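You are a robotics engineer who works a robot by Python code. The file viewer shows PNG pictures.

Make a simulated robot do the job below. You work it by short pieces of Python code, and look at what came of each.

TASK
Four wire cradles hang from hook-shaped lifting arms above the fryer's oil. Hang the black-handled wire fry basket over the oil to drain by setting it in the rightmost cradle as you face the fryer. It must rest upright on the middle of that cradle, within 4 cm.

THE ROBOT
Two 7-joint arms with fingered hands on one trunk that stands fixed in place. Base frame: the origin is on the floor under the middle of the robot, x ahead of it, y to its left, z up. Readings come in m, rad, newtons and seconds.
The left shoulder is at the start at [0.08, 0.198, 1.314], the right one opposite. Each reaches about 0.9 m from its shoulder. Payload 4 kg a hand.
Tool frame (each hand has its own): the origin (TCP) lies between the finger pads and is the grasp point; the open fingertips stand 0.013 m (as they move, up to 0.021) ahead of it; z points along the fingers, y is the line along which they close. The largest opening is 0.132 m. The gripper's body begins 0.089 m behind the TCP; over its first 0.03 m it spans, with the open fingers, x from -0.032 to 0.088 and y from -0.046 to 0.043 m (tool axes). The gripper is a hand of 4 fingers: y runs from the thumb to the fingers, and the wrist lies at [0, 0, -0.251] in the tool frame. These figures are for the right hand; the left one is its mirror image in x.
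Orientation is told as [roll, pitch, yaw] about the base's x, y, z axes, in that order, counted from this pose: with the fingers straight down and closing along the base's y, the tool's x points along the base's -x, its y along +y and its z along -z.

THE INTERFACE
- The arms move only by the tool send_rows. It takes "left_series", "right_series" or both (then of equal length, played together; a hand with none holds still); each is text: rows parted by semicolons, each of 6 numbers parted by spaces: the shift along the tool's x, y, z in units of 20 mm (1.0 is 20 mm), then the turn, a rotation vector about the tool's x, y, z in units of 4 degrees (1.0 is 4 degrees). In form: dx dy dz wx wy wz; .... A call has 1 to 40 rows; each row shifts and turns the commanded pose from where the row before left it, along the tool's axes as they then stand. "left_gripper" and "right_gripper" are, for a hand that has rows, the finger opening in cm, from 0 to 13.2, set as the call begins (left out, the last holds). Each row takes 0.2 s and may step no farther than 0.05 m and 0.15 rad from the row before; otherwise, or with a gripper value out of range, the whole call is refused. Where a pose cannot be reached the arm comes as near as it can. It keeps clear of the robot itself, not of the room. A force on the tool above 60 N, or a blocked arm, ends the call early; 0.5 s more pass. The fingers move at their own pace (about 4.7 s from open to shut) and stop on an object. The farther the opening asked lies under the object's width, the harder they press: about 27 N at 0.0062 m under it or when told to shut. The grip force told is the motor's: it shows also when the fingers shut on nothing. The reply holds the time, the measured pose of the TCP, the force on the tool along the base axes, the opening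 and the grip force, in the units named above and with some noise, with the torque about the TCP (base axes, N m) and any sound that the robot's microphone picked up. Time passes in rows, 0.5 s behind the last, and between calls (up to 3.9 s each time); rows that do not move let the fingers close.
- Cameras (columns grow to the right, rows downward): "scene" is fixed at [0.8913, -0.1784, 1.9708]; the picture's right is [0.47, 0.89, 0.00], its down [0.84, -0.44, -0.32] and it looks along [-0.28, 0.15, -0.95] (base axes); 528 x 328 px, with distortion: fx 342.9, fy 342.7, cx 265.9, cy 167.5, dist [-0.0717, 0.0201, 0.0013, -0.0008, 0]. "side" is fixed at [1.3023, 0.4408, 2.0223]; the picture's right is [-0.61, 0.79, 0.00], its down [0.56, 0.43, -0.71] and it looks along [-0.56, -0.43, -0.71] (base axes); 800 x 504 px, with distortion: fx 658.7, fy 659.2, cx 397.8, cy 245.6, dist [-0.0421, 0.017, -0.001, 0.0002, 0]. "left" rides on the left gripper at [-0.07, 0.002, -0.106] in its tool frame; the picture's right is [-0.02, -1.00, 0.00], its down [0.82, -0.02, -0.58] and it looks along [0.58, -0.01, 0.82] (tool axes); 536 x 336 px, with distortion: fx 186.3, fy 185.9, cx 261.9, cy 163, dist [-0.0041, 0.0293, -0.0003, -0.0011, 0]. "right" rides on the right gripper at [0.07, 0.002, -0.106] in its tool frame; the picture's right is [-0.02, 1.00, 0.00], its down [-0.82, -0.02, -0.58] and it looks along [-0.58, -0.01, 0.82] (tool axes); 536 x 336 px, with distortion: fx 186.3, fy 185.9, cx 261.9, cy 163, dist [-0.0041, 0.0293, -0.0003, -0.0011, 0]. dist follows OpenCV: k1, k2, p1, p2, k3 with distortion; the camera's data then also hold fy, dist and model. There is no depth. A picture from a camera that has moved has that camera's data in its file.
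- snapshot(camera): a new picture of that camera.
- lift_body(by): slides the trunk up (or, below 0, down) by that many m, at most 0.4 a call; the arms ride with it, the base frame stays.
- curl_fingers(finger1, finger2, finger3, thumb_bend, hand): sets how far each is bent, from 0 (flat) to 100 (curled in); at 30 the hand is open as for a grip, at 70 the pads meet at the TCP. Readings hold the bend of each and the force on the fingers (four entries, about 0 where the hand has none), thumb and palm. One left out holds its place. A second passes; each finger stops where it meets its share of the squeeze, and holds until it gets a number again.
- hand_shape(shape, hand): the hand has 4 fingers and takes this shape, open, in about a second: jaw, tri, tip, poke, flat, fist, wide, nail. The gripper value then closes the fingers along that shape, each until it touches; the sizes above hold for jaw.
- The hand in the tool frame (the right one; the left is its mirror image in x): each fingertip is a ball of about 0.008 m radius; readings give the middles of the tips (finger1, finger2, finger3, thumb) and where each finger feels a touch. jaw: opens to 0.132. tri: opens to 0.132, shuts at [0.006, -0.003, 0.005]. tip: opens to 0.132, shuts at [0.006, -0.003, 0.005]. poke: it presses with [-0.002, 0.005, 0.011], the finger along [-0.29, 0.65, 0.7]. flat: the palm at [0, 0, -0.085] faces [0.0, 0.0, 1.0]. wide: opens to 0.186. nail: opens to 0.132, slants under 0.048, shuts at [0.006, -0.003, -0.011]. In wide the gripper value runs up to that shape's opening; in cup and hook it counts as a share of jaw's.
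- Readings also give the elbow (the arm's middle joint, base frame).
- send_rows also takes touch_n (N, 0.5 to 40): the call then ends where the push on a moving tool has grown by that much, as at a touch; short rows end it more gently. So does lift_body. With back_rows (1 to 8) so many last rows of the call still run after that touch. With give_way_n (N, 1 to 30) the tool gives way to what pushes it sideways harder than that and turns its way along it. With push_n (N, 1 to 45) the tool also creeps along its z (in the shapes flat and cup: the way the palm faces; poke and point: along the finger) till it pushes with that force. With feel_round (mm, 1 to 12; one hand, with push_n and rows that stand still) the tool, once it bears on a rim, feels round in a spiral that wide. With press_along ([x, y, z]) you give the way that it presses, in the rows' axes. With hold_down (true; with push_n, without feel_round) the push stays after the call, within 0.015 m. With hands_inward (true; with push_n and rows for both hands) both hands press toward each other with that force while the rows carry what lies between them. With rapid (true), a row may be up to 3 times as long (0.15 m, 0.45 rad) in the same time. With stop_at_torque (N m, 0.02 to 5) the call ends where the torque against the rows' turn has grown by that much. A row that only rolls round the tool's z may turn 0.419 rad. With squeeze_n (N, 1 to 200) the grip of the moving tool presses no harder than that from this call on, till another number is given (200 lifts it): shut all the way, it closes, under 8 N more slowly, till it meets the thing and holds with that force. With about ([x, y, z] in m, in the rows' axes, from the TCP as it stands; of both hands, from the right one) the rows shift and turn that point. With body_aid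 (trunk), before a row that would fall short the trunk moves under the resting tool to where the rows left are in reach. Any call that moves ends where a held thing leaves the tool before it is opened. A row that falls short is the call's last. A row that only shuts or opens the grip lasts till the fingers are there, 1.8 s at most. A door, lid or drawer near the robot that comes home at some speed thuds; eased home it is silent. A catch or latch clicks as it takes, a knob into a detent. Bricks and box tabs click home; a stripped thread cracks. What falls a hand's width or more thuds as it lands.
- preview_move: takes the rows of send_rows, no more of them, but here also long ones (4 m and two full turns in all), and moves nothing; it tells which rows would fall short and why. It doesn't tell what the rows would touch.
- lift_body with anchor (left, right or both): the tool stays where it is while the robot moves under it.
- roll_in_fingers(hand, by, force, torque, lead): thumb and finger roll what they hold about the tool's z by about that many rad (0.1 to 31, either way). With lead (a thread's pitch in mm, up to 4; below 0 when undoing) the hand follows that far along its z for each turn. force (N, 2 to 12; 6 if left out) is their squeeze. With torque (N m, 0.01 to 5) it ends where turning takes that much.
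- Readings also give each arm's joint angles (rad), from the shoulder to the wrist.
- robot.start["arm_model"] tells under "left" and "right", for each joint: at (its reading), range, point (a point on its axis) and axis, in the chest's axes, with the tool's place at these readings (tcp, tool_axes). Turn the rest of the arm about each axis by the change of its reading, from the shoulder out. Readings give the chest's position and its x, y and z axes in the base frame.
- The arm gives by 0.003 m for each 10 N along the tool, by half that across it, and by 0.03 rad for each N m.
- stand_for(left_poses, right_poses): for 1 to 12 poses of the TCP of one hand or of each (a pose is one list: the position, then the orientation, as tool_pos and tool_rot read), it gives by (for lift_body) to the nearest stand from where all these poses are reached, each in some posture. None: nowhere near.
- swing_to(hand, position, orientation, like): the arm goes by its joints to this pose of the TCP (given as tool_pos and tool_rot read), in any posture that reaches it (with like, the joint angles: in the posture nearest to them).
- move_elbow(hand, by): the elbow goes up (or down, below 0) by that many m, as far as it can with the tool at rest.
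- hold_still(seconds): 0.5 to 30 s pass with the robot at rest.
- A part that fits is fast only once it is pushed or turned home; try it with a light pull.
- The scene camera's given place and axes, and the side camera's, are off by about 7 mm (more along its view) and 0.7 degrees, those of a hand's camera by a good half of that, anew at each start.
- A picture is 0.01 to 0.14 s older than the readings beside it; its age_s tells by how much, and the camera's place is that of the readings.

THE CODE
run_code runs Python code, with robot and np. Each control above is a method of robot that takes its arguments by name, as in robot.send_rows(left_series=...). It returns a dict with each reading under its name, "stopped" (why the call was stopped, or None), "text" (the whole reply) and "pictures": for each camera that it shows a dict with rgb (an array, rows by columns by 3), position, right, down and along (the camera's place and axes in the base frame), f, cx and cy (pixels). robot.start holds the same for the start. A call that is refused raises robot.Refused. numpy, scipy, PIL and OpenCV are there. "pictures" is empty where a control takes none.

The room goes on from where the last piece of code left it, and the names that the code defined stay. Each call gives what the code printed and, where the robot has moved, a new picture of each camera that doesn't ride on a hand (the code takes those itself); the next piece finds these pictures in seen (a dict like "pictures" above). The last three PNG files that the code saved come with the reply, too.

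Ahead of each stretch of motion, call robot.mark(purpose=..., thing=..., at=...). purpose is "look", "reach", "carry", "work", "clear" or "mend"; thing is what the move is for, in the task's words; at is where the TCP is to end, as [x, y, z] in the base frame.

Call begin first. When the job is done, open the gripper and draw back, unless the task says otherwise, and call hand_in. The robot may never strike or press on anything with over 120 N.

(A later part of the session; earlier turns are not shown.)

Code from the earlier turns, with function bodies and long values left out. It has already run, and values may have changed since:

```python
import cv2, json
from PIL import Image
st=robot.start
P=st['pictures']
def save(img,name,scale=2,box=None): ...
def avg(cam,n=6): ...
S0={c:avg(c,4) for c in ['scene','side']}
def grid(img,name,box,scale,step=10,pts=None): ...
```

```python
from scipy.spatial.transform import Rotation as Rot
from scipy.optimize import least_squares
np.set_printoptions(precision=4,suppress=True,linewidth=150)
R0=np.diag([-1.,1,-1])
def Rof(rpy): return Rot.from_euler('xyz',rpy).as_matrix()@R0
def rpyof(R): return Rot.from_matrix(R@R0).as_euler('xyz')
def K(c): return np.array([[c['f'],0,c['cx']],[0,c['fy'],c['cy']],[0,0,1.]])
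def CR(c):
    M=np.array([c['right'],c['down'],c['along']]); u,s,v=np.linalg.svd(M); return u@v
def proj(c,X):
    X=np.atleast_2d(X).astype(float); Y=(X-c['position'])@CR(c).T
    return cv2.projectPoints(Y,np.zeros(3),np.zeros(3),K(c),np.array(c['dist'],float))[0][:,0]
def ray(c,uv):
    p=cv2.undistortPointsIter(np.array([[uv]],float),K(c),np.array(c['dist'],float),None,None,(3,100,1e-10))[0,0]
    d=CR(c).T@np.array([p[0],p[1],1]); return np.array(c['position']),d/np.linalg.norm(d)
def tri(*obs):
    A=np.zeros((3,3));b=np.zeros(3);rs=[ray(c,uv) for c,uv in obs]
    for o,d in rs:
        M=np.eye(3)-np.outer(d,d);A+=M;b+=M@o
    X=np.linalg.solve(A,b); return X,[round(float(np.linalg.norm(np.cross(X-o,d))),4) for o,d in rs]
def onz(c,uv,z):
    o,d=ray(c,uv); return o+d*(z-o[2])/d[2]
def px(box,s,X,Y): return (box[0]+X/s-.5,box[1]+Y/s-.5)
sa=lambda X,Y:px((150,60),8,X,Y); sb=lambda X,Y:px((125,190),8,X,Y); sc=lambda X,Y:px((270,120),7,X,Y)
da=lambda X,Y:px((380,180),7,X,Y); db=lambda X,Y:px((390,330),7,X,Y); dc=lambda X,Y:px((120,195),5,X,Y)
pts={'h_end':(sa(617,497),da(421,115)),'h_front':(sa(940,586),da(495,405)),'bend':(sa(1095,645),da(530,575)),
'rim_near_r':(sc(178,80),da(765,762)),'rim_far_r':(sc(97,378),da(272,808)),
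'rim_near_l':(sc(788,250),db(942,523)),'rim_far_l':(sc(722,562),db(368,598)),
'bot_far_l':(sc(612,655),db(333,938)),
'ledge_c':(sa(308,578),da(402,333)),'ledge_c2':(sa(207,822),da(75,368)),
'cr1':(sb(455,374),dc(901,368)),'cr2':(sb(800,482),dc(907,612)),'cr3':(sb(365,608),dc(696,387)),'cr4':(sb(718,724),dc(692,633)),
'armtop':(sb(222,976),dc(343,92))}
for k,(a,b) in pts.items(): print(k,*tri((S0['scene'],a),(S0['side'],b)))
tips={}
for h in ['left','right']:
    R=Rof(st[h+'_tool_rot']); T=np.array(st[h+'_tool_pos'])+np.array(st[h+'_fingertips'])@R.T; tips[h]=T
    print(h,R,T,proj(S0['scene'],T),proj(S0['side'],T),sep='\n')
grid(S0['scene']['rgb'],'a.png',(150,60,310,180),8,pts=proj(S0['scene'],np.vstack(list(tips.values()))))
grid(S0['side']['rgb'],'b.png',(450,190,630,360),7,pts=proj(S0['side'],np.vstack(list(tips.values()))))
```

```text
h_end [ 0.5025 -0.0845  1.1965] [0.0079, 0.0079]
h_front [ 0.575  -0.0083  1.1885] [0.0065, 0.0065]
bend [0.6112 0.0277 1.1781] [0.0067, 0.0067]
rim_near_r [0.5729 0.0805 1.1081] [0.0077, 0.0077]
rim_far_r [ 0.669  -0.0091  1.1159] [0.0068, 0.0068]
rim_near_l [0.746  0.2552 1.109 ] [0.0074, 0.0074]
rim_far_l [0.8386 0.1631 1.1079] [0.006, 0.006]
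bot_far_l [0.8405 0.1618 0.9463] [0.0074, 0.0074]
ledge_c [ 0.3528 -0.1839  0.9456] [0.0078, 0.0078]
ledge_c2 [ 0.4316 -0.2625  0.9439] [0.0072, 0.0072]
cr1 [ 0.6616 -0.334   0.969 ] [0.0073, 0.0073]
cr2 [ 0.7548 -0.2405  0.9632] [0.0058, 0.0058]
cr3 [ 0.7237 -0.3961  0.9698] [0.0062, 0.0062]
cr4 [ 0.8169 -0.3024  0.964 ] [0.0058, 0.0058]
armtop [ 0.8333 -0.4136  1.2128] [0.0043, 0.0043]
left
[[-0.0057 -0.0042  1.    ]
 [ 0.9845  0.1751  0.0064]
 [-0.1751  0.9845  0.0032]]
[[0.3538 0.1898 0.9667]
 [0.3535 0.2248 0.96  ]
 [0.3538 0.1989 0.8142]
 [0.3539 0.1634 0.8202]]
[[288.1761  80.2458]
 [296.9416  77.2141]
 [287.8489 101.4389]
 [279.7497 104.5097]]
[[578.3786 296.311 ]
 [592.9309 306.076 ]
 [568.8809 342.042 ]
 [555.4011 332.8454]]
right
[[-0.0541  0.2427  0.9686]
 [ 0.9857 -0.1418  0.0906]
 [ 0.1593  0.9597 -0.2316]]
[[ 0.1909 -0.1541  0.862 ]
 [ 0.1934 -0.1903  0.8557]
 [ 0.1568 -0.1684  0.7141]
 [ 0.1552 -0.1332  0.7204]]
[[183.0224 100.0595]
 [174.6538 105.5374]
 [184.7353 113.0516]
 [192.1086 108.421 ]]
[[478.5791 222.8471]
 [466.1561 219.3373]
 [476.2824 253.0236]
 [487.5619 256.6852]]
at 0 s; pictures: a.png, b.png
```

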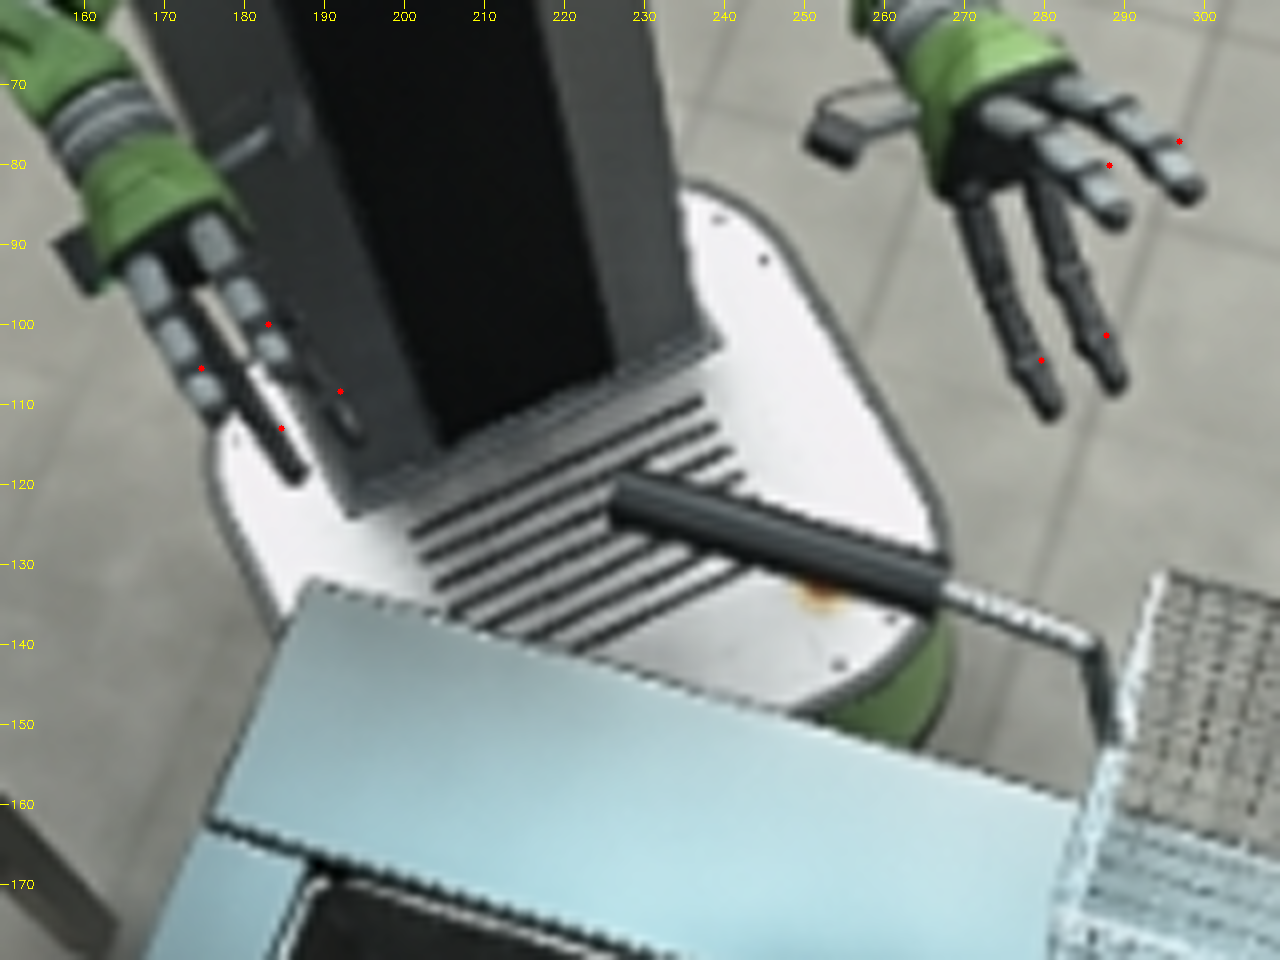

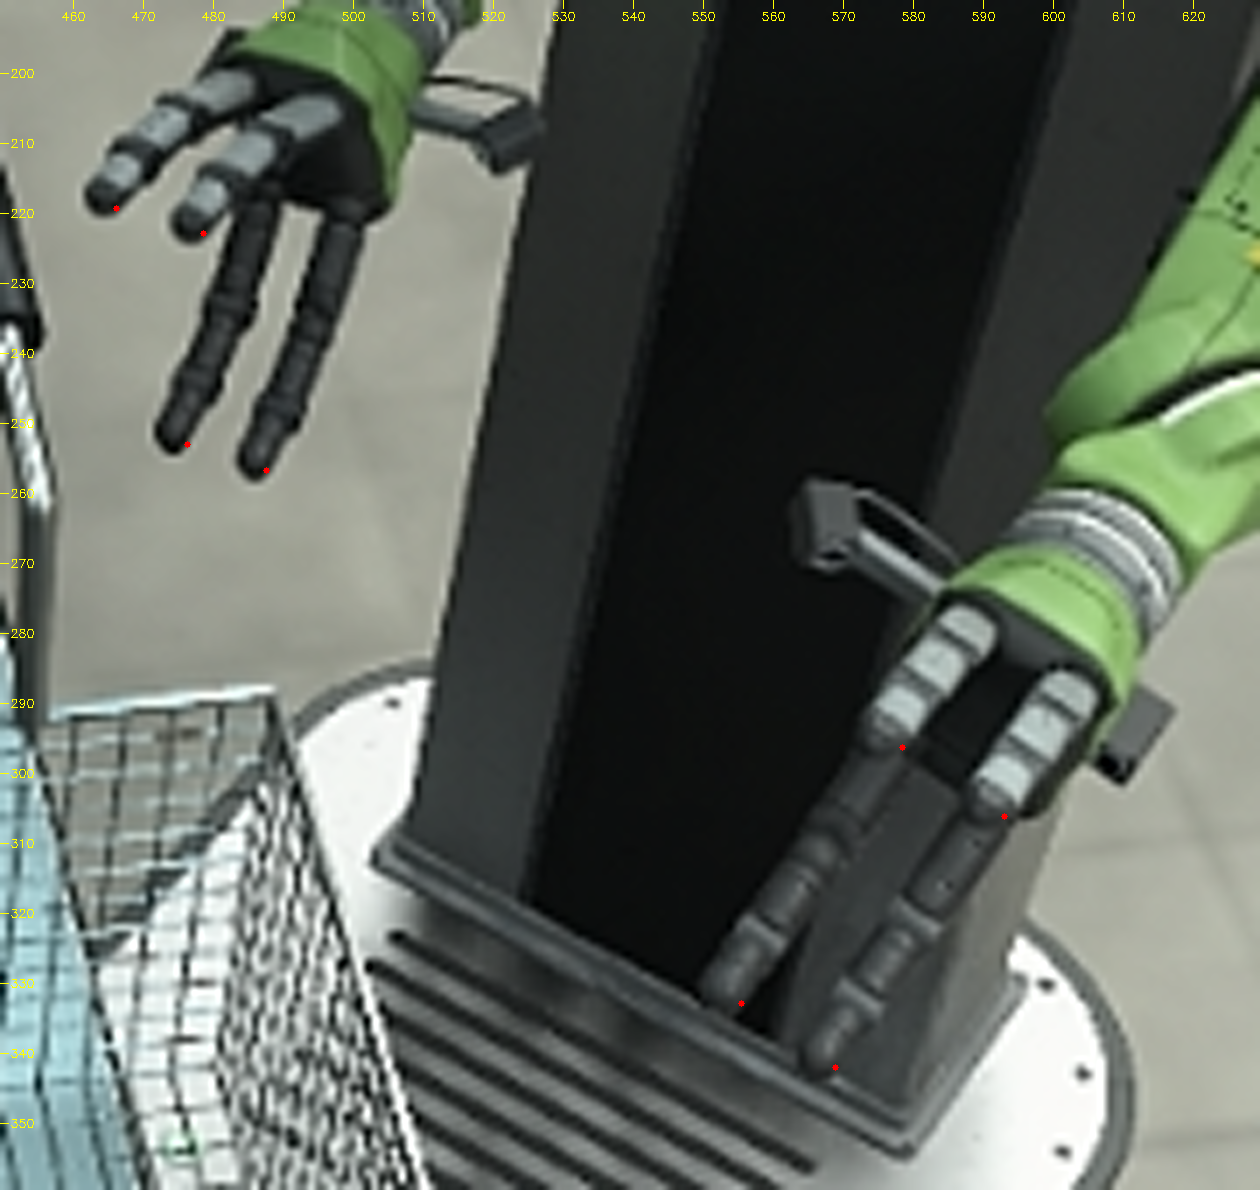

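```python
dd=lambda X,Y:px((450,190),7,X,Y)
known=[]
for X,a,b in zip(tips['left'],[(1116,215),(1187,190),(1115,380),(1048,406)],[(884,735),(987,802),(820,1057),(724,992)]): known+=[('scene',X,sa(*a)),('side',X,dd(*b))]
for X,a,b in zip(tips['right'],[None,(213,408),(294,471),None],[(190,222),(104,196),(174,435),(255,460)]):
    if a: known.append(('scene',X,sa(*a)))
    known.append(('side',X,dd(*b)))
def adj(c,p):
    d=dict(c); M=CR(c)@Rot.from_rotvec(p[3:]).as_matrix().T
    d['position']=c['position']+p[:3]; d['right'],d['down'],d['along']=M; return d
def calib():
    names=list(pts)
    X0=np.array([tri((S0['scene'],pts[k][0]),(S0['side'],pts[k][1]))[0] for k in names])
    def res(x):
        C={'scene':adj(S0['scene'],x[:6]),'side':adj(S0['side'],x[6:12])}
        X=x[12:].reshape(-1,3); D=dict(zip(names,X))
        r=[x[0:3]/.006,x[3:6]/.009,x[6:9]/.006,x[9:12]/.009]
        for c,Y,uv in known: r.append((proj(C[c],Y)[0]-uv)/.5)
        r.append(((proj(C['scene'],X)-np.array([pts[k][0] for k in names]))/.6).ravel())
        r.append(((proj(C['side'],X)-np.array([pts[k][1] for k in names]))/.6).ravel())
        for g in (['rim_near_r','rim_far_r','rim_near_l','rim_far_l'],['cr1','cr2','cr3','cr4'],['ledge_c','ledge_c2','bot_far_l']):
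            z=np.array([D[k][2] for k in g]); r.append((z-z.mean())/.002)
        return np.concatenate(r)
    s=least_squares(res,np.r_[np.zeros(12),X0.ravel()],loss='soft_l1')
    print(s.x[:12],s.cost)
    return {'scene':adj(S0['scene'],s.x[:6]),'side':adj(S0['side'],s.x[6:12])},dict(zip(names,s.x[12:].reshape(-1,3)))
C,D=calib()
for k,(a,b) in pts.items(): print(k,D[k],*tri((C['scene'],a),(C['side'],b)))
```

```text
[-0.0032  0.0012  0.0041  0.0044  0.0115  0.0027  0.0014  0.0047 -0.0023  0.0024  0.0016  0.0013] 6.98176502942042
h_end [ 0.4869 -0.0823  1.1863] [ 0.4872 -0.0825  1.1861] [0.0009, 0.0009]
h_front [ 0.5615 -0.0047  1.1789] [ 0.5613 -0.0047  1.1789] [0.0004, 0.0004]
bend [0.5983 0.032  1.1686] [0.5983 0.0321 1.1687] [0.0002, 0.0002]
rim_near_r [0.5594 0.0859 1.0994] [0.5588 0.0857 1.0981] [0.0003, 0.0003]
rim_far_r [ 0.6551 -0.0057  1.1018] [ 0.6565 -0.005   1.1046] [0.0001, 0.0001]
rim_near_l [0.7346 0.2631 1.1002] [0.7348 0.263  1.1003] [0.0003, 0.0003]
rim_far_l [0.8295 0.1701 1.0992] [0.8289 0.1701 1.0982] [0.0006, 0.0006]
bot_far_l [0.8286 0.169  0.931 ] [0.8295 0.1693 0.9335] [0.0002, 0.0002]
ledge_c [ 0.3321 -0.1837  0.9298] [ 0.3315 -0.1839  0.929 ] [0.0003, 0.0003]
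ledge_c2 [ 0.4138 -0.2628  0.9292] [ 0.4115 -0.2641  0.9256] [0.0004, 0.0004]
cr1 [ 0.6456 -0.3372  0.9475] [ 0.6466 -0.3366  0.9494] [0.001, 0.001]
cr2 [ 0.7428 -0.2398  0.9466] [ 0.7422 -0.2402  0.9453] [0.0006, 0.0006]
cr3 [ 0.7095 -0.4007  0.9475] [ 0.7101 -0.3999  0.9492] [0.0002, 0.0002]
cr4 [ 0.806  -0.3026  0.9466] [ 0.8056 -0.3032  0.9451] [0.0001, 0.0001]
armtop [ 0.8239 -0.4181  1.1963] [ 0.8239 -0.4181  1.1963] [0.0, 0.0]
at 0 s; pictures: none, as the robot has not moved
```

```python
u=(D['rim_near_l']-D['rim_near_r']+D['rim_far_l']-D['rim_far_r']);u[2]=0;u/=np.linalg.norm(u)
n=(D['cr3']-D['cr1']+D['cr4']-D['cr2']);n[2]=0;n/=np.linalg.norm(n)
hd=D['bend']-D['h_end']
print('yaws',np.degrees(np.arctan2(u[1],u[0])),np.degrees(np.arctan2(n[1],n[0])),np.degrees(np.arctan2(hd[1],hd[0])),np.degrees(np.arcsin(hd[2]/np.linalg.norm(hd))))
Z=np.array([0,0,1.])
bc=np.mean([D[k] for k in D if k.startswith('rim')],0); cc=np.mean([D[k] for k in ['cr1','cr2','cr3','cr4']],0)
print(bc,cc)
AM=st['arm_model']['right']
def fk(q,dz=0,rd=st):
    Rr=np.eye(3);t=np.zeros(3);Pj=[]
    for i in range(7):
        p=np.array(AM['point'][i]);a=np.array(AM['axis'][i]);a/=np.linalg.norm(a)
        Pj.append(Rr@p+t)
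        Ri=Rot.from_rotvec(a*(q[i]-AM['at'][i])).as_matrix()
        t=Rr@(p-Ri@p)+t;Rr=Rr@Ri
    Cx=np.array(rd['chest axes']).T;c0=np.array(rd['chest position'])+[0,0,dz]
    return Cx@(Rr@np.array(AM['tcp'])+t)+c0,Cx@Rr@np.array(AM['tool_axes']).T,np.array(Pj)@Cx.T+c0
print(fk(st['right_joint angles']))
lo,hi=np.array(AM['range']).T
def ik(p,R,q0,dz=0):
    def r(q):
        a,b,_=fk(q,dz); return np.r_[(a-p)*10,Rot.from_matrix(b@R.T).as_rotvec()*3,(q-q0)*.02]
    s=least_squares(r,np.clip(q0,lo+1e-3,hi-1e-3),bounds=(lo,hi)); return s.x,np.linalg.norm(s.fun[:6])
def Rg(d,lean,sgn=1):
    z=-(np.cos(lean)*Z+np.sin(lean)*d); x=sgn*(np.cos(lean)*d-np.sin(lean)*Z); return np.array([x,np.cross(z,x),z]).T
g=D['h_front']-0.032*hd/np.linalg.norm(hd)
L=(bc-g)@u; pl=cc-(L+0.004)*n; pl[2]=g[2]+0.021
print(g,L,pl)
for lean in [0,10,20]:
  for sgn in [1,-1]:
    ps=[list(g)+list(rpyof(Rg(u,np.radians(lean),sgn))),list(g+[0,0,.08])+list(rpyof(Rg(u,np.radians(lean),sgn))),list(pl+[0,0,.06])+list(rpyof(Rg(n,np.radians(lean),sgn))),list(pl)+list(rpyof(Rg(n,np.radians(lean),sgn)))]
    print(lean,sgn,robot.stand_for(right_poses=[[float(x) for x in p] for p in ps])['text'])
    for dz in [0,0.11]:
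        for p in ps[::2]:
            q,e=ik(np.array(p[:3]),Rof(p[3:]),np.array([0,1,.3,.8,0,1,0]),dz);print('   ',dz,q,round(e,3),fk(q,dz)[2][3])
```

```text
yaws 45.26605989686431 -44.81741961749436 45.74688369620345 -6.30435792438875
[0.6947 0.1284 1.1001] [ 0.726  -0.3201  0.9471]
(array([ 0.1709, -0.1578,  0.7892]), array([[-0.0526,  0.2448,  0.9682],
       [ 0.987 , -0.1351,  0.0878],
       [ 0.1523,  0.9602, -0.2345]]), array([[ 0.0802, -0.1981,  1.4129],
       [ 0.0802, -0.198 ,  1.3128],
       [-0.0531, -0.1821,  1.2121],
       [-0.2012, -0.1645,  1.1267],
       [-0.1807, -0.1669,  1.0246],
       [-0.0725, -0.1798,  0.8482],
       [-0.0046, -0.1736,  0.8317]]))
[ 0.5393 -0.0275  1.1824] 0.22010072592274538 [ 0.567  -0.1621  1.2034]
0 1 by: None
    0 [-0.3836  0.4281  1.6581  0.0349  2.039   2.6482 -3.002 ] 0.584 [ 0.2638 -0.124   1.2743]
    0 [-0.0739  0.607   1.6153  0.0349  1.8446  2.8623 -2.0114] 0.757 [ 0.287  -0.1827  1.3055]
    0.11 [-0.3588  0.275   1.6411  0.0349  2.1347  2.5277 -3.002 ] 0.04 [ 0.2594 -0.1309  1.352 ]
    0.11 [-0.0739  0.4317  1.6355  0.0349  1.8446  2.8623 -2.0114] 0.158 [ 0.2804 -0.1832  1.382 ]
0 -1 by: None
    0 [-0.3557  0.4716  1.6368  0.0349  1.8446  2.8623 -0.1603] 0.317 [ 0.2696 -0.1277  1.2803]
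    0 [-0.0738  0.6058  1.6166  0.0349  1.2968 -2.8623  0.5821] 0.757 [ 0.2869 -0.1828  1.3054]
    0.11 [-0.3558  0.2601  1.4641  0.3366  1.8446  2.8623 -0.1603] 0.001 [ 0.2711 -0.1271  1.3219]
    0.11 [-0.0738  0.4308  1.6363  0.0349  1.2968 -2.8623  0.5821] 0.159 [ 0.2802 -0.1833  1.382 ]
10 1 by: None
    0 [-0.4226  0.5081  1.52    0.0349  1.9308  2.693  -3.002 ] 0.93 [ 0.2776 -0.1093  1.2727]
    0 [-0.012   0.7316  1.4275  0.0349  2.0232  2.8623 -1.961 ] 1.007 [ 0.312  -0.1953  1.3111]
    0.11 [-0.408   0.4108  1.4472  0.0349  1.9948  2.6083 -3.002 ] 0.353 [ 0.2802 -0.1116  1.3511]
    0.11 [-0.0119  0.5017  1.5127  0.0349  1.9971  2.8623 -1.995 ] 0.419 [ 0.2971 -0.1955  1.3803]
10 -1 by: None
    0 [-0.3891  0.5925  1.4425  0.0349  1.7562  2.8623 -0.1755] 0.679 [ 0.2909 -0.1117  1.281 ]
    0 [-0.0119  0.7297  1.4298  0.0349  1.4754 -2.8623  0.6325] 1.007 [ 0.3117 -0.1953  1.3109]
    0.11 [-0.3903  0.494   1.3822  0.0349  1.7675  2.8623 -0.1573] 0.042 [ 0.2919 -0.111   1.3599]
    0.11 [ 0.2459  0.0965  1.6581  0.0349 -2.8623  1.9281  1.674 ] 2.748 [ 0.2496 -0.2406  1.3219]
20 1 by: None
    0 [-0.4276  2.0432 -0.4538  0.0349  1.9265  2.6253 -3.002 ] 0.5 [ 0.3684 -0.0667  1.4284]
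    0 [ 0.3004  1.032  -0.2104  1.7896 -2.8623  2.8028 -0.9735] 2.867 [ 0.3587 -0.2843  1.1387]
    0.11 [-0.4413  0.7248  1.0182  0.0349  1.882   2.6713 -3.002 ] 0.644 [ 0.3248 -0.0825  1.3615]
    0.11 [ 0.2703  0.929  -0.4538  1.8128 -2.8623  2.5378 -1.1474] 2.887 [ 0.3147 -0.263   1.1895]
20 -1 by: None
    0 [-0.4168  2.0567 -0.4538  0.0349  1.7755  2.7928 -0.065 ] 0.423 [ 0.3684 -0.0705  1.4326]
    0 [ 0.0382  2.1642 -0.4384  0.0349  2.1063  2.8623  1.1002] 0.482 [ 0.3795 -0.2095  1.4682]
    0.11 [-0.4171  0.7024  1.0726  0.0349  1.6944  2.8623 -0.1586] 0.361 [ 0.323  -0.0905  1.364 ]
    0.11 [ 0.0392  2.0075 -0.4538  0.0349  2.3349  2.5777  1.3024] 0.614 [ 0.4006 -0.2106  1.527 ]
at 0 s; pictures: scene, side
```

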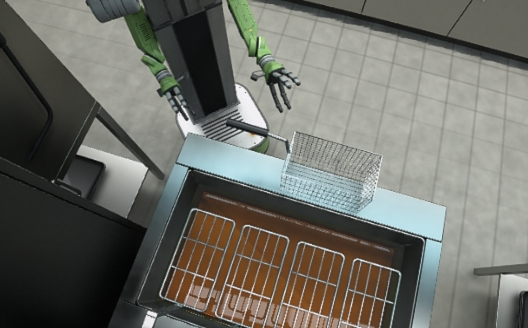

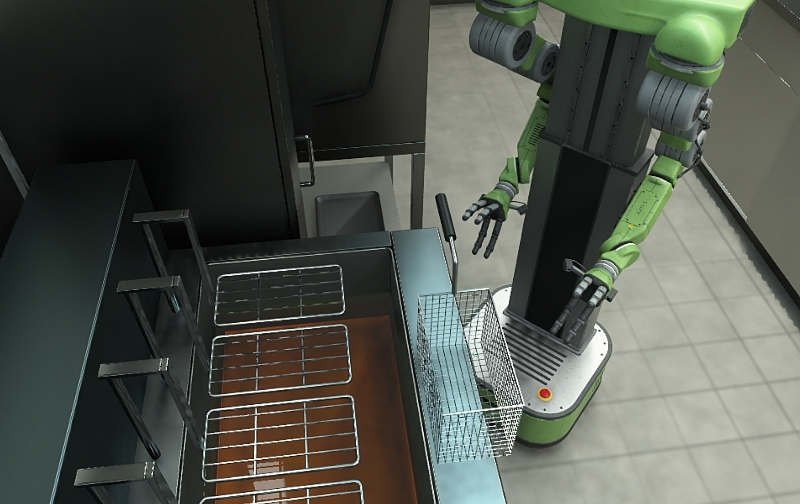

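```python
AM=st['arm_model']['left']; lo,hi=np.array(AM['range']).T
def Rside(lean,el):
    d=hd/np.linalg.norm(hd)
    s=np.cross(d,Z); s/=np.linalg.norm(s); up=np.cross(s,d)
    s=np.cos(el)*s-np.sin(el)*up
    z=np.cos(lean)*s+np.sin(lean)*d; x=np.cos(lean)*d-np.sin(lean)*s
    return np.array([x,np.cross(z,x),z]).T
Q=Rot.from_euler('z',-90.2,degrees=True).as_matrix()
q00=np.array(st['left_joint angles'])
for lean in [0,10,15,20,30]:
  for el in [0,15,30]:
    R=Rside(np.radians(lean),np.radians(el))
    poses=[(g-.07*R[:,2],R),(g,R),(pl+[0,0,.05],Q@R),(pl,Q@R),(pl-.07*(Q@R)[:,2],Q@R)]
    out=[];q=q00
    for p,Rr in poses:
        q,e=ik(p,Rr,q,0);out.append(round(float(e),2))
        if p is pl: qp=q
    print(lean,el,robot.stand_for(left_poses=[[float(x) for x in list(p)+list(rpyof(Rr))] for p,Rr in poses[:4]])['text'],robot.stand_for(left_poses=[[float(x) for x in list(p)+list(rpyof(Rr))] for p,Rr in poses])['text'],out,qp)
```

```text
0 0 by: None by: None [0.0, 0.0, 0.34, 0.39, 0.69] [-0.2517  1.4132 -0.2101  0.3286  2.6962 -2.7124 -0.3516]
0 15 by: None by: None [0.0, 0.0, 0.34, 0.35, 0.64] [-0.27    1.5087 -0.2101  0.3288  2.4941 -2.7599 -0.3481]
0 30 by: None by: None [0.0, 0.0, 0.32, 0.29, 0.57] [-0.31    1.5975 -0.2101  0.3288  2.2748 -2.7916 -0.3589]
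10 0 by: None by: None [0.0, 0.0, 0.02, 0.07, 0.29] [-0.2353  1.4097 -0.2101  0.3289  2.5066 -2.4869 -0.5411]
10 15 by: None by: None [0.0, 0.0, 0.02, 0.03, 0.24] [-0.2532  1.5059 -0.2091  0.3297  2.2949 -2.5193 -0.5541]
10 30 by: None by: None [0.0, 0.0, 0.01, 0.0, 0.17] [-0.2924  1.4213 -0.0121  0.3926  2.1661 -2.6211 -0.4315]
15 0 by: None by: None [0.0, 0.0, 0.0, 0.0, 0.09] [-0.2262  1.1088  0.071   0.5191  2.4671 -2.3685 -0.4514]
15 15 by: None by: None [0.0, 0.0, 0.0, 0.0, 0.03] [-0.2432  1.1152  0.2602  0.415   2.2963 -2.4546 -0.4395]
15 30 by: None by: None [0.0, 0.0, 0.0, 0.0, 0.0] [-0.2821  1.1265  0.3913  0.3785  2.1267 -2.5398 -0.4148]
20 0 by: 0.0 by: None [0.0, 0.0, 0.0, 0.0, 0.0] [-0.2176  0.9128  0.2316  0.6723  2.3845 -2.2354 -0.4247]
20 15 by: 0.0 by: None [0.0, 0.0, 0.0, 0.0, 0.0] [-0.2347  0.9208  0.4566  0.5052  2.229  -2.3471 -0.4303]
20 30 by: 0.0 by: None [0.0, 0.0, 0.0, 0.0, 0.0] [-0.2738  0.9474  0.584   0.4406  2.0649 -2.445  -0.424 ]
30 0 by: 0.0 by: -0.1 [0.0, 0.0, 0.0, 0.0, 0.0] [-0.2083  0.7051  0.2912  1.0006  2.2041 -2.0046 -0.3873]
30 15 by: 0.0 by: 0.0 [0.0, 0.0, 0.0, 0.0, 0.0] [-0.2254  0.6675  0.6101  0.764   2.0775 -2.1452 -0.4152]
30 30 by: 0.0 by: 0.0 [0.0, 0.0, 0.0, 0.0, 0.0] [-0.2641  0.6707  0.8307  0.5874  1.9163 -2.247  -0.4674]
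at 0 s; pictures: scene, side
```

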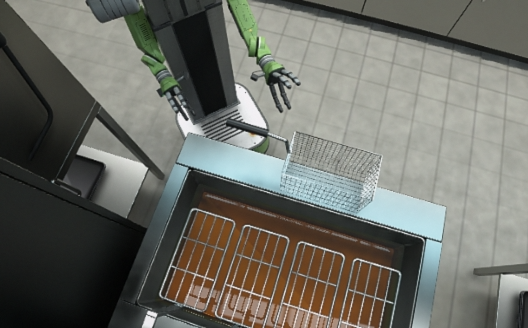

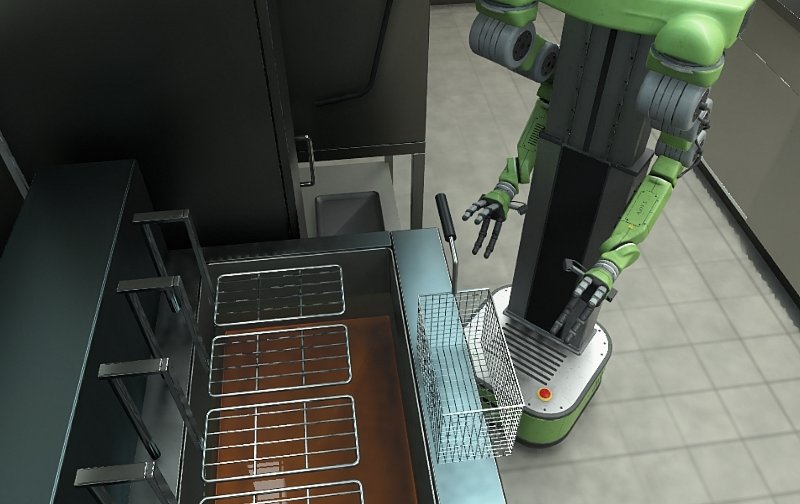

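```python
from scipy.spatial.transform import Slerp
def rows(poses,p0,Rp):
    out=[]
    for p,R in poses:
        d=Rp.T@(p-p0)/.02; w=np.degrees(Rot.from_matrix(Rp.T@R).as_rotvec())/4
        out.append(' '.join('%.4f'%x for x in np.r_[d,w])); p0,Rp=p,R
    return ';'.join(out)
def ease(t): t=np.clip(t,0,1); return t*t*(3-2*t)
def bez(Ps,t):
    Ps=[np.array(p,float) for p in Ps]
    while len(Ps)>1: Ps=[a*(1-t)+b*t for a,b in zip(Ps,Ps[1:])]
    return Ps[0]
def sl(Ra,Rb,t): return Ra@Rot.from_rotvec(Rot.from_matrix(Ra.T@Rb).as_rotvec()*t).as_matrix()
def path(Ps,Ra,Rb,N,r0=0,r1=1): return [(bez(Ps,ease(i/N)),sl(Ra,Rb,ease((i/N-r0)/(r1-r0)))) for i in range(1,N+1)]
cp=np.array(st['left_tool_pos']); cR=Rof(st['left_tool_rot'])
RG=Rside(np.radians(22),0)
pre=g-.06*RG[:,2]
A=path([cp,cp+[0.02,-0.04,.16],pre-.06*RG[:,2],pre],cR,RG,18)
print(robot.preview_move(left_series=rows(A,cp,cR))['text'])
B=A[1::2]+[(g+.006*RG[:,2],RG),(g+[0,0,.08],RG)]+path([g+[0,0,.08],pl+[0,0,.06]-.1*n,pl+[0,0,.05]],RG,Q@RG,10)+[(pl,Q@RG)]
print(robot.preview_move(left_series=rows(B,cp,cR))['text'])
q=q00
for p,R in B:
    q,e=ik(p,R,q);print(p,q,round(e,3),fk(q)[2][[3,4,5]].ravel())
```

```text
every row is in reach
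left fingertips at the last pose, as now bent (base frame): [[0.49, -0.01, 1.259], [0.504, 0.023, 1.256], [0.492, 0.01, 1.109], [0.479, -0.023, 1.112]]
left hand would fall short: row 11, 12, 13, 14, 15, 16, 17, 18, 19, 20, 21, 22 (row 11: joint 3, 7 at its end (1 is at the shoulder); short by 0.031 m and 0.017 rad; another posture of the arm reaches the last pose; with body_aid the robot looks for a place from which the rows are in reach)
left fingertips at the last pose, as now bent (base frame): [[0.557, -0.158, 1.279], [0.59, -0.172, 1.275], [0.578, -0.161, 1.128], [0.545, -0.148, 1.132]]
[0.3511 0.1896 0.9065] [-0.2491 -0.9263  0.0748  1.9605  0.348   0.6014 -0.426 ] 0.005 [-0.1493  0.2554  1.0742 -0.0802  0.2378  0.9984  0.0999  0.192   0.906 ]
[0.3583 0.1747 0.9494] [-0.3868 -1.0299  0.1875  2.0646  0.6653  0.5598 -0.7242] 0.002 [-0.147   0.2896  1.0877 -0.0734  0.2595  1.0204  0.1073  0.186   0.9496]
[0.3717 0.1472 1.0079] [-0.5496 -1.1519  0.3765  2.1664  1.0864  0.5593 -1.1739] 0.001 [-0.129   0.3252  1.0994 -0.0526  0.2783  1.0464  0.1216  0.1717  1.0093]
[0.3914 0.1091 1.0699] [-0.6496 -1.1519  0.494   2.2919  1.5661  0.5743 -1.7294] 0.001 [-0.1011  0.3347  1.0896 -0.0217  0.2743  1.0598  0.1433  0.1491  1.0729]
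[0.4155 0.0677 1.1235] [-0.6797 -1.1519  0.7469  2.2649  1.9677  0.631  -2.2237] 0.001 [-0.0649  0.3143  1.076   0.0159  0.2489  1.0692  0.1706  0.1239  1.1284]
[0.4406 0.0322 1.1606] [-0.6626 -1.1519  1.0146  2.1375  2.2406  0.6772 -2.5477] 0.0 [-0.0308  0.2836  1.0732  0.051   0.2197  1.0811  0.1998  0.1036  1.1674]
[0.4627 0.0089 1.1793] [-0.6196 -1.1128  1.1662  2.0193  2.4521  0.6954 -2.768 ] 0.0 [-0.0059  0.2584  1.0728  0.0779  0.1986  1.0881  0.226   0.0929  1.1879]
[ 0.4781 -0.002   1.1846] [-0.574  -1.0767  1.2323  1.9401  2.6067  0.6904 -2.9079] 0.0 [0.0077 0.2439 1.0728 0.0939 0.1881 1.0905 0.2447 0.0906 1.1945]
[ 0.4838 -0.0047  1.1848] [-0.5534 -1.0635  1.2501  1.9116  2.6695  0.6842 -2.961 ] 0.0 [0.0119 0.2392 1.0728 0.0991 0.1853 1.0908 0.2517 0.091  1.1952]
[ 0.5448 -0.0298  1.1821] [-0.5134 -0.8851  1.3865  1.5743  2.7416  0.6482 -3.002 ] 0.0 [0.0648 0.2057 1.0765 0.1544 0.1551 1.0921 0.3126 0.0659 1.1925]
[ 0.5393 -0.0275  1.2624] [-0.5558 -0.9688  1.6581  1.5273  2.6321  0.8074 -3.002 ] 0.107 [0.077  0.1991 1.1109 0.1616 0.1464 1.1409 0.3024 0.0589 1.2658]
[ 0.5369 -0.0311  1.2624] [-0.5603 -0.9878  1.6581  1.5306  2.666   0.7729 -3.002 ] 0.182 [0.0737 0.2011 1.1111 0.1585 0.1478 1.1394 0.3006 0.0587 1.2617]
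[ 0.5315 -0.0409  1.2625] [-0.5798 -1.026   1.6581  1.5321  2.7421  0.695  -3.002 ] 0.395 [0.0674 0.2055 1.1115 0.1519 0.15   1.1362 0.2958 0.0557 1.2522]
[ 0.5259 -0.0555  1.2623] [-0.6203 -1.0529  1.6581  1.5193  2.8256  0.6116 -3.002 ] 0.732 [0.0633 0.2091 1.112  0.1463 0.1498 1.1326 0.2899 0.0471 1.2418]
[ 0.523  -0.0734  1.2617] [-0.6871 -1.0411  1.6581  1.4926  2.8623  0.5781 -3.002 ] 1.17 [0.066  0.2087 1.1117 0.145  0.1438 1.1309 0.2827 0.0307 1.2373]
[ 0.5246 -0.0932  1.2606] [-0.7638 -0.9976  1.6581  1.4513  2.8623  0.5803 -3.002 ] 1.687 [0.0732 0.2037 1.1111 0.1471 0.1329 1.1305 0.2755 0.0098 1.2374]
[ 0.5312 -0.1133  1.259 ] [-0.8308 -0.9362  1.6581  1.3908  2.8623  0.5819 -3.002 ] 2.238 [ 0.0821  0.195   1.1109  0.151   0.1194  1.1304  0.2708 -0.0119  1.2374]
[ 0.5417 -0.132   1.2572] [-0.8827 -0.8654  1.6581  1.3178  2.8623  0.581  -3.002 ] 2.772 [ 0.091   0.1839  1.1116  0.1559  0.1048  1.1309  0.269  -0.0328  1.2375]
[ 0.5535 -0.1475  1.2553] [-0.9181 -0.7974  1.6581  1.244   2.8623  0.5764 -3.002 ] 3.231 [ 0.0988  0.1727  1.1133  0.161   0.0913  1.1319  0.2695 -0.0507  1.2375]
[ 0.5631 -0.1582  1.2539] [-0.9383 -0.7463  1.6581  1.1857  2.8623  0.57   -3.002 ] 3.552 [ 0.1043  0.1641  1.1151  0.1649  0.0814  1.133   0.2709 -0.0634  1.2373]
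[ 0.567  -0.1621  1.2534] [-0.9449 -0.7264  1.6581  1.1623  2.8623  0.5666 -3.002 ] 3.673 [ 0.1064  0.1608  1.1159  0.1665  0.0776  1.1335  0.2718 -0.0682  1.2371]
[ 0.567  -0.1621  1.2034] [-0.2149  0.8019  0.7381  0.1054  2.3082 -2.1821 -0.6346] 0.002 [0.3633 0.1353 1.227  0.461  0.1139 1.1983 0.6632 0.0697 1.2137]
at 0 s; pictures: scene, side
```

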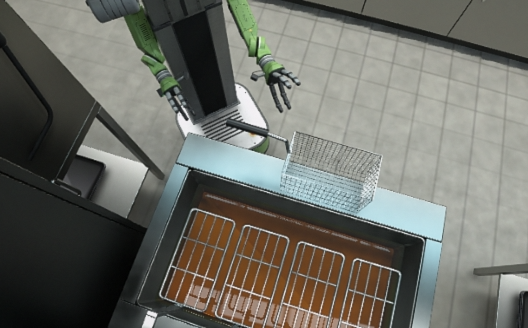

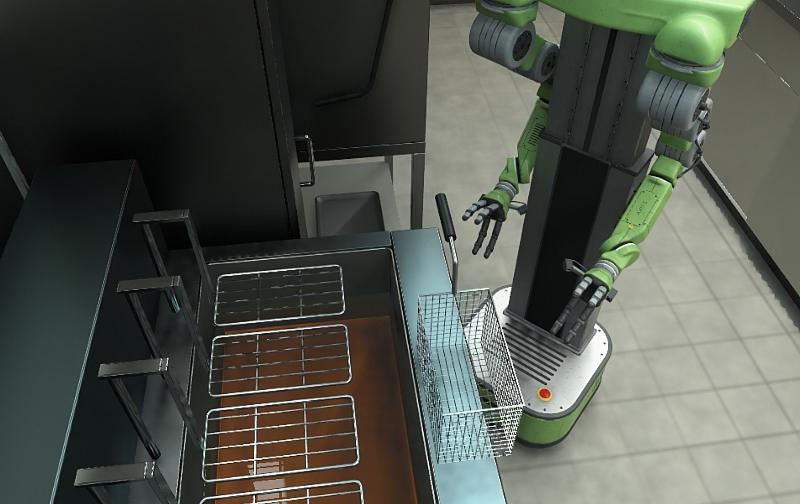

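```python
qpre,e=ik(pre,RG,np.array([-.55,-.8,.8,2.1,0,-.65,.3]));print(qpre,e)
q=qpre
for p,R in B[8:]:
    q,e=ik(p,R,q);print(p,q,round(e,3),fk(q)[2][[3,4,5]].ravel())
print()
J=[]
for i in range(1,19):
    t=ease(i/18);q=q00+(qpre-q00)*t
    p,R,Pj=fk(q); p0,R0_,_=fk(q00)
    p=p+(cp-p0)*(1-t); R=sl(np.eye(3),cR@R0_.T,1-t)@R
    J.append((p,R));print(p,rpyof(R),Pj[3])
print(robot.preview_move(left_series=rows(J+B[9:],cp,cR))['text'])
```

```text
[-0.554  -0.7755  0.9152  2.1099 -0.0204 -0.8564  0.5165] 0.00014777492836959245
[ 0.4838 -0.0047  1.1848] [-0.5541 -0.7755  0.9152  2.1099 -0.0205 -0.8565  0.5166] 0.0 [0.0304 0.2278 1.0316 0.1143 0.1759 1.0648 0.2517 0.0909 1.1952]
[ 0.5448 -0.0298  1.1821] [-0.5139 -0.5511  0.9312  1.8761  0.0401 -0.8564  0.4691] 0.0 [0.087  0.1932 1.0271 0.1727 0.1447 1.061  0.3126 0.0658 1.1925]
[ 0.5393 -0.0275  1.2624] [-0.5167 -0.4992  1.1317  1.8608  0.156  -1.1365  0.5036] 0.0 [0.1219 0.1734 1.0512 0.1981 0.13   1.1072 0.3071 0.0681 1.2727]
[ 0.5369 -0.0311  1.2624] [-0.4908 -0.5054  1.1345  1.8643  0.2389 -1.1309  0.4508] 0.0 [0.1213 0.1751 1.0512 0.1987 0.1337 1.1073 0.3092 0.0746 1.2728]
[ 0.5315 -0.0409  1.2625] [-0.4185 -0.502   1.1329  1.8628  0.4741 -1.1382  0.3128] 0.0 [0.1235 0.1778 1.0512 0.2036 0.1421 1.1073 0.318  0.0912 1.2728]
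[ 0.5259 -0.0555  1.2623] [-0.3173 -0.4533  1.1186  1.8244  0.8192 -1.1992  0.1419] 0.0 [0.1358 0.1788 1.0519 0.2193 0.1513 1.1077 0.3389 0.112  1.2726]
[ 0.523  -0.0734  1.2617] [-0.2228 -0.3428  1.0924  1.7175  1.1938 -1.3201 -0.0038] 0.0 [0.1625 0.1784 1.0562 0.2494 0.1586 1.11   0.3759 0.13   1.2721]
[ 0.5246 -0.0932  1.2606] [-0.1659 -0.1721  1.0452  1.5409  1.534  -1.4753 -0.1089] 0.0 [0.2017 0.1767 1.0671 0.2923 0.1615 1.116  0.4284 0.1387 1.271 ]
[ 0.5312 -0.1133  1.259 ] [-0.1507  0.0456  0.9635  1.3187  1.8183 -1.6459 -0.1864] 0.0 [0.2473 0.1717 1.0861 0.342  0.1572 1.1269 0.4912 0.1346 1.2694]
[ 0.5417 -0.132   1.2572] [-0.1632  0.2898  0.8445  1.0791  2.0455 -1.8236 -0.2472] 0.0 [0.2928 0.162  1.1136 0.3913 0.1458 1.1432 0.5552 0.1187 1.2676]
[ 0.5535 -0.1475  1.2553] [-0.1864  0.5368  0.6984  0.8491  2.2154 -1.9949 -0.2974] 0.0 [0.3322 0.1495 1.1472 0.4331 0.1304 1.1638 0.6108 0.0969 1.2657]
[ 0.5631 -0.1582  1.2539] [-0.2067  0.7486  0.5537  0.664   2.3223 -2.1298 -0.3404] 0.0 [0.36   0.1384 1.18   0.4618 0.117  1.1844 0.6492 0.0777 1.2643]
[ 0.567  -0.1621  1.2534] [-0.2148  0.844   0.4834  0.5841  2.3589 -2.1844 -0.3626] 0.0 [0.3706 0.1337 1.1958 0.4723 0.1114 1.1944 0.6634 0.0697 1.2638]
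[ 0.567  -0.1621  1.2034] [-0.2148  0.8081  0.4296  0.574   2.3416 -2.1863 -0.4629] 0.0 [0.3655 0.1348 1.176  0.4665 0.1127 1.1643 0.6634 0.0697 1.2138]

[0.3521 0.1923 0.8916] [ 1.5735 -0.1751 -1.5713] [-0.1486  0.2009  1.0651]
[0.3611 0.1873 0.8961] [ 1.5721 -0.1726 -1.5891] [-0.1448  0.2039  1.0623]
[0.3746 0.1792 0.9035] [ 1.5697 -0.1684 -1.6161] [-0.1386  0.2085  1.0581]
[0.3913 0.1681 0.9141] [ 1.5663 -0.1627 -1.6498] [-0.1301  0.214   1.0529]
[0.4097 0.1544 0.9279] [ 1.5622 -0.1556 -1.6878] [-0.1194  0.2199  1.0473]
[0.4284 0.1384 0.9449] [ 1.5573 -0.1474 -1.7276] [-0.1069  0.2258  1.0417]
[0.4461 0.1206 0.9651] [ 1.552  -0.1386 -1.7671] [-0.0927  0.231   1.0364]
[0.4618 0.1018 0.988 ] [ 1.5466 -0.1296 -1.8045] [-0.0773  0.2353  1.0319]
[0.4745 0.0829 1.0131] [ 1.5415 -0.121  -1.8385] [-0.0614  0.2382  1.0284]
[0.4839 0.0646 1.0396] [ 1.5371 -0.1135 -1.8681] [-0.0453  0.2397  1.026 ]
[0.4899 0.0477 1.0665] [ 1.5336 -0.1073 -1.8929] [-0.0297  0.2399  1.0248]
[0.4928 0.033  1.0929] [ 1.5311 -0.103  -1.9129] [-0.0151  0.2389  1.0247]
[0.4931 0.0207 1.1177] [ 1.5296 -0.1004 -1.9284] [-0.0021  0.237   1.0255]
[0.4916 0.011  1.1398] [ 1.529  -0.0995 -1.9399] [0.0091 0.2346 1.0269]
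[0.4891 0.0038 1.1584] [ 1.5289 -0.0998 -1.9479] [0.0181 0.2321 1.0285]
[ 0.4865 -0.001   1.1726] [ 1.5291 -0.1007 -1.9532] [0.0248 0.2299 1.03  ]
[ 0.4846 -0.0038  1.1817] [ 1.5293 -0.1016 -1.9561] [0.029  0.2284 1.0312]
[ 0.4838 -0.0047  1.1848] [ 1.5295 -0.102  -1.9571] [0.0304 0.2278 1.0316]
every row is in reach
left fingertips at the last pose, as now bent (base frame): [[0.557, -0.158, 1.279], [0.59, -0.172, 1.275], [0.578, -0.161, 1.128], [0.545, -0.148, 1.132]]
at 0 s; pictures: scene, side
```

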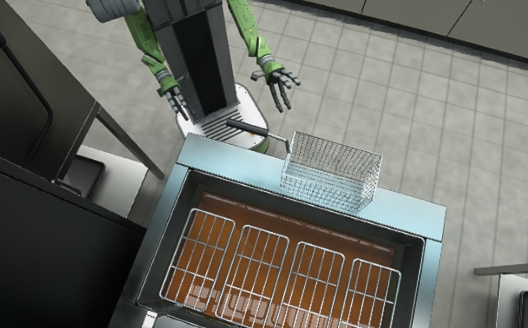

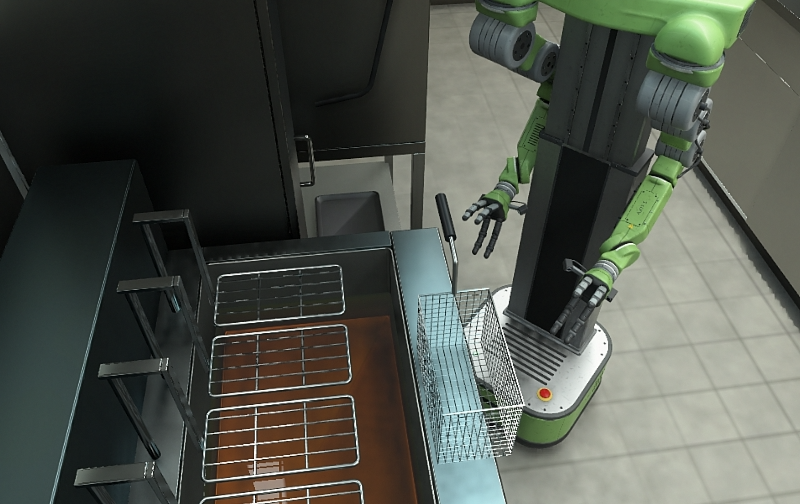

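```python
pre=g-.08*RG[:,2]
qpre,e=ik(pre,RG,qpre)
J=[]
for i in range(1,19):
    t=ease(i/18);q=q00+(qpre-q00)*t
    p,R,Pj=fk(q)
    J.append((p+(cp-p0)*(1-t),sl(np.eye(3),cR@R0_.T,1-t)@R))
J[-1]=(pre,RG)
def show(r):
    print(r['stopped'])
    print('\n'.join(l for l in r['text'].split('\n') if not l.startswith('right_')))
def go(poses,**kw):
    global cp,cR,last
    r=robot.send_rows(left_series=rows(poses,cp,cR),**kw); last=r
    if r['stopped']: cp,cR=np.array(r['left_tool_pos']),Rof(r['left_tool_rot'])
    else: cp,cR=poses[-1]
    show(r); print('cmd',cp,rpyof(cR)); return r
t=robot.preview_move(left_series=rows(J+B[9:],cp,cR))['text'];print(t)
if t.startswith('every'):
    robot.mark(purpose='reach',thing='black handle of the wire fry basket',at=[float(x) for x in g])
    r=go(J,left_gripper=6.0)
    H=robot.snapshot(camera='left')['pictures']['left']
    grid(H['rgb'],'a.png',(0,0,536,336),3,20,pts=proj(H,[D['h_end'],D['h_front'],D['bend'],D['rim_near_r'],D['rim_far_r'],g]))
```

```text
every row is in reach
left fingertips at the last pose, as now bent (base frame): [[0.557, -0.158, 1.279], [0.59, -0.172, 1.275], [0.578, -0.162, 1.128], [0.545, -0.148, 1.132]]
None
time_s: 4.3
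left_tool_pos: [0.4683, 0.0043, 1.1855]
left_tool_rot: [1.53, -0.102, -1.953]
left_contact_force: [1.2, -1.2, -0.6]
left_ft_torque: [0.02, -0.03, -0.04]
left_gripper_width: 0.0599
left_gripper_force: 0.1
left_shape: jaw
left_bend: [52.0, 52.0, 52.0, 52.0]
left_finger forces: [0.0, 0.0, 0.0, 0.0, 0.1, 0.1]
left_fingertips: [[-0.018, 0.0377, 0.0053], [0.0179, 0.0385, 0.0043], [0.0184, -0.0381, 0.0048], [-0.0178, -0.0381, 0.0052]]
left_joint angles: [-0.536, -0.887, 0.941, 2.162, -0.019, -0.812, 0.504]
left_elbow: [0.0076, 0.2419, 1.0378]
left joints allow a turn about the tool's z of: [3.491, -2.443]
the right forearm leant on something, up to 46 N
trunk travel left (down, up): [-0.723, 0.117]
chest position: [0.0004, -0.0098, 1.3137]
chest axes: [[1.0, 0.0, -0.0002], [0.0, 1.0, 0.0065], [0.0002, -0.0065, 1.0]]
hardest press of base, trunk or arm so far: 45 N
cmd [0.4653 0.0029 1.1857] [ 1.5294 -0.102  -1.9571]
at 4 s; hardest press of base, trunk or arm so far: 45 N; pictures: scene, side, a.png
```

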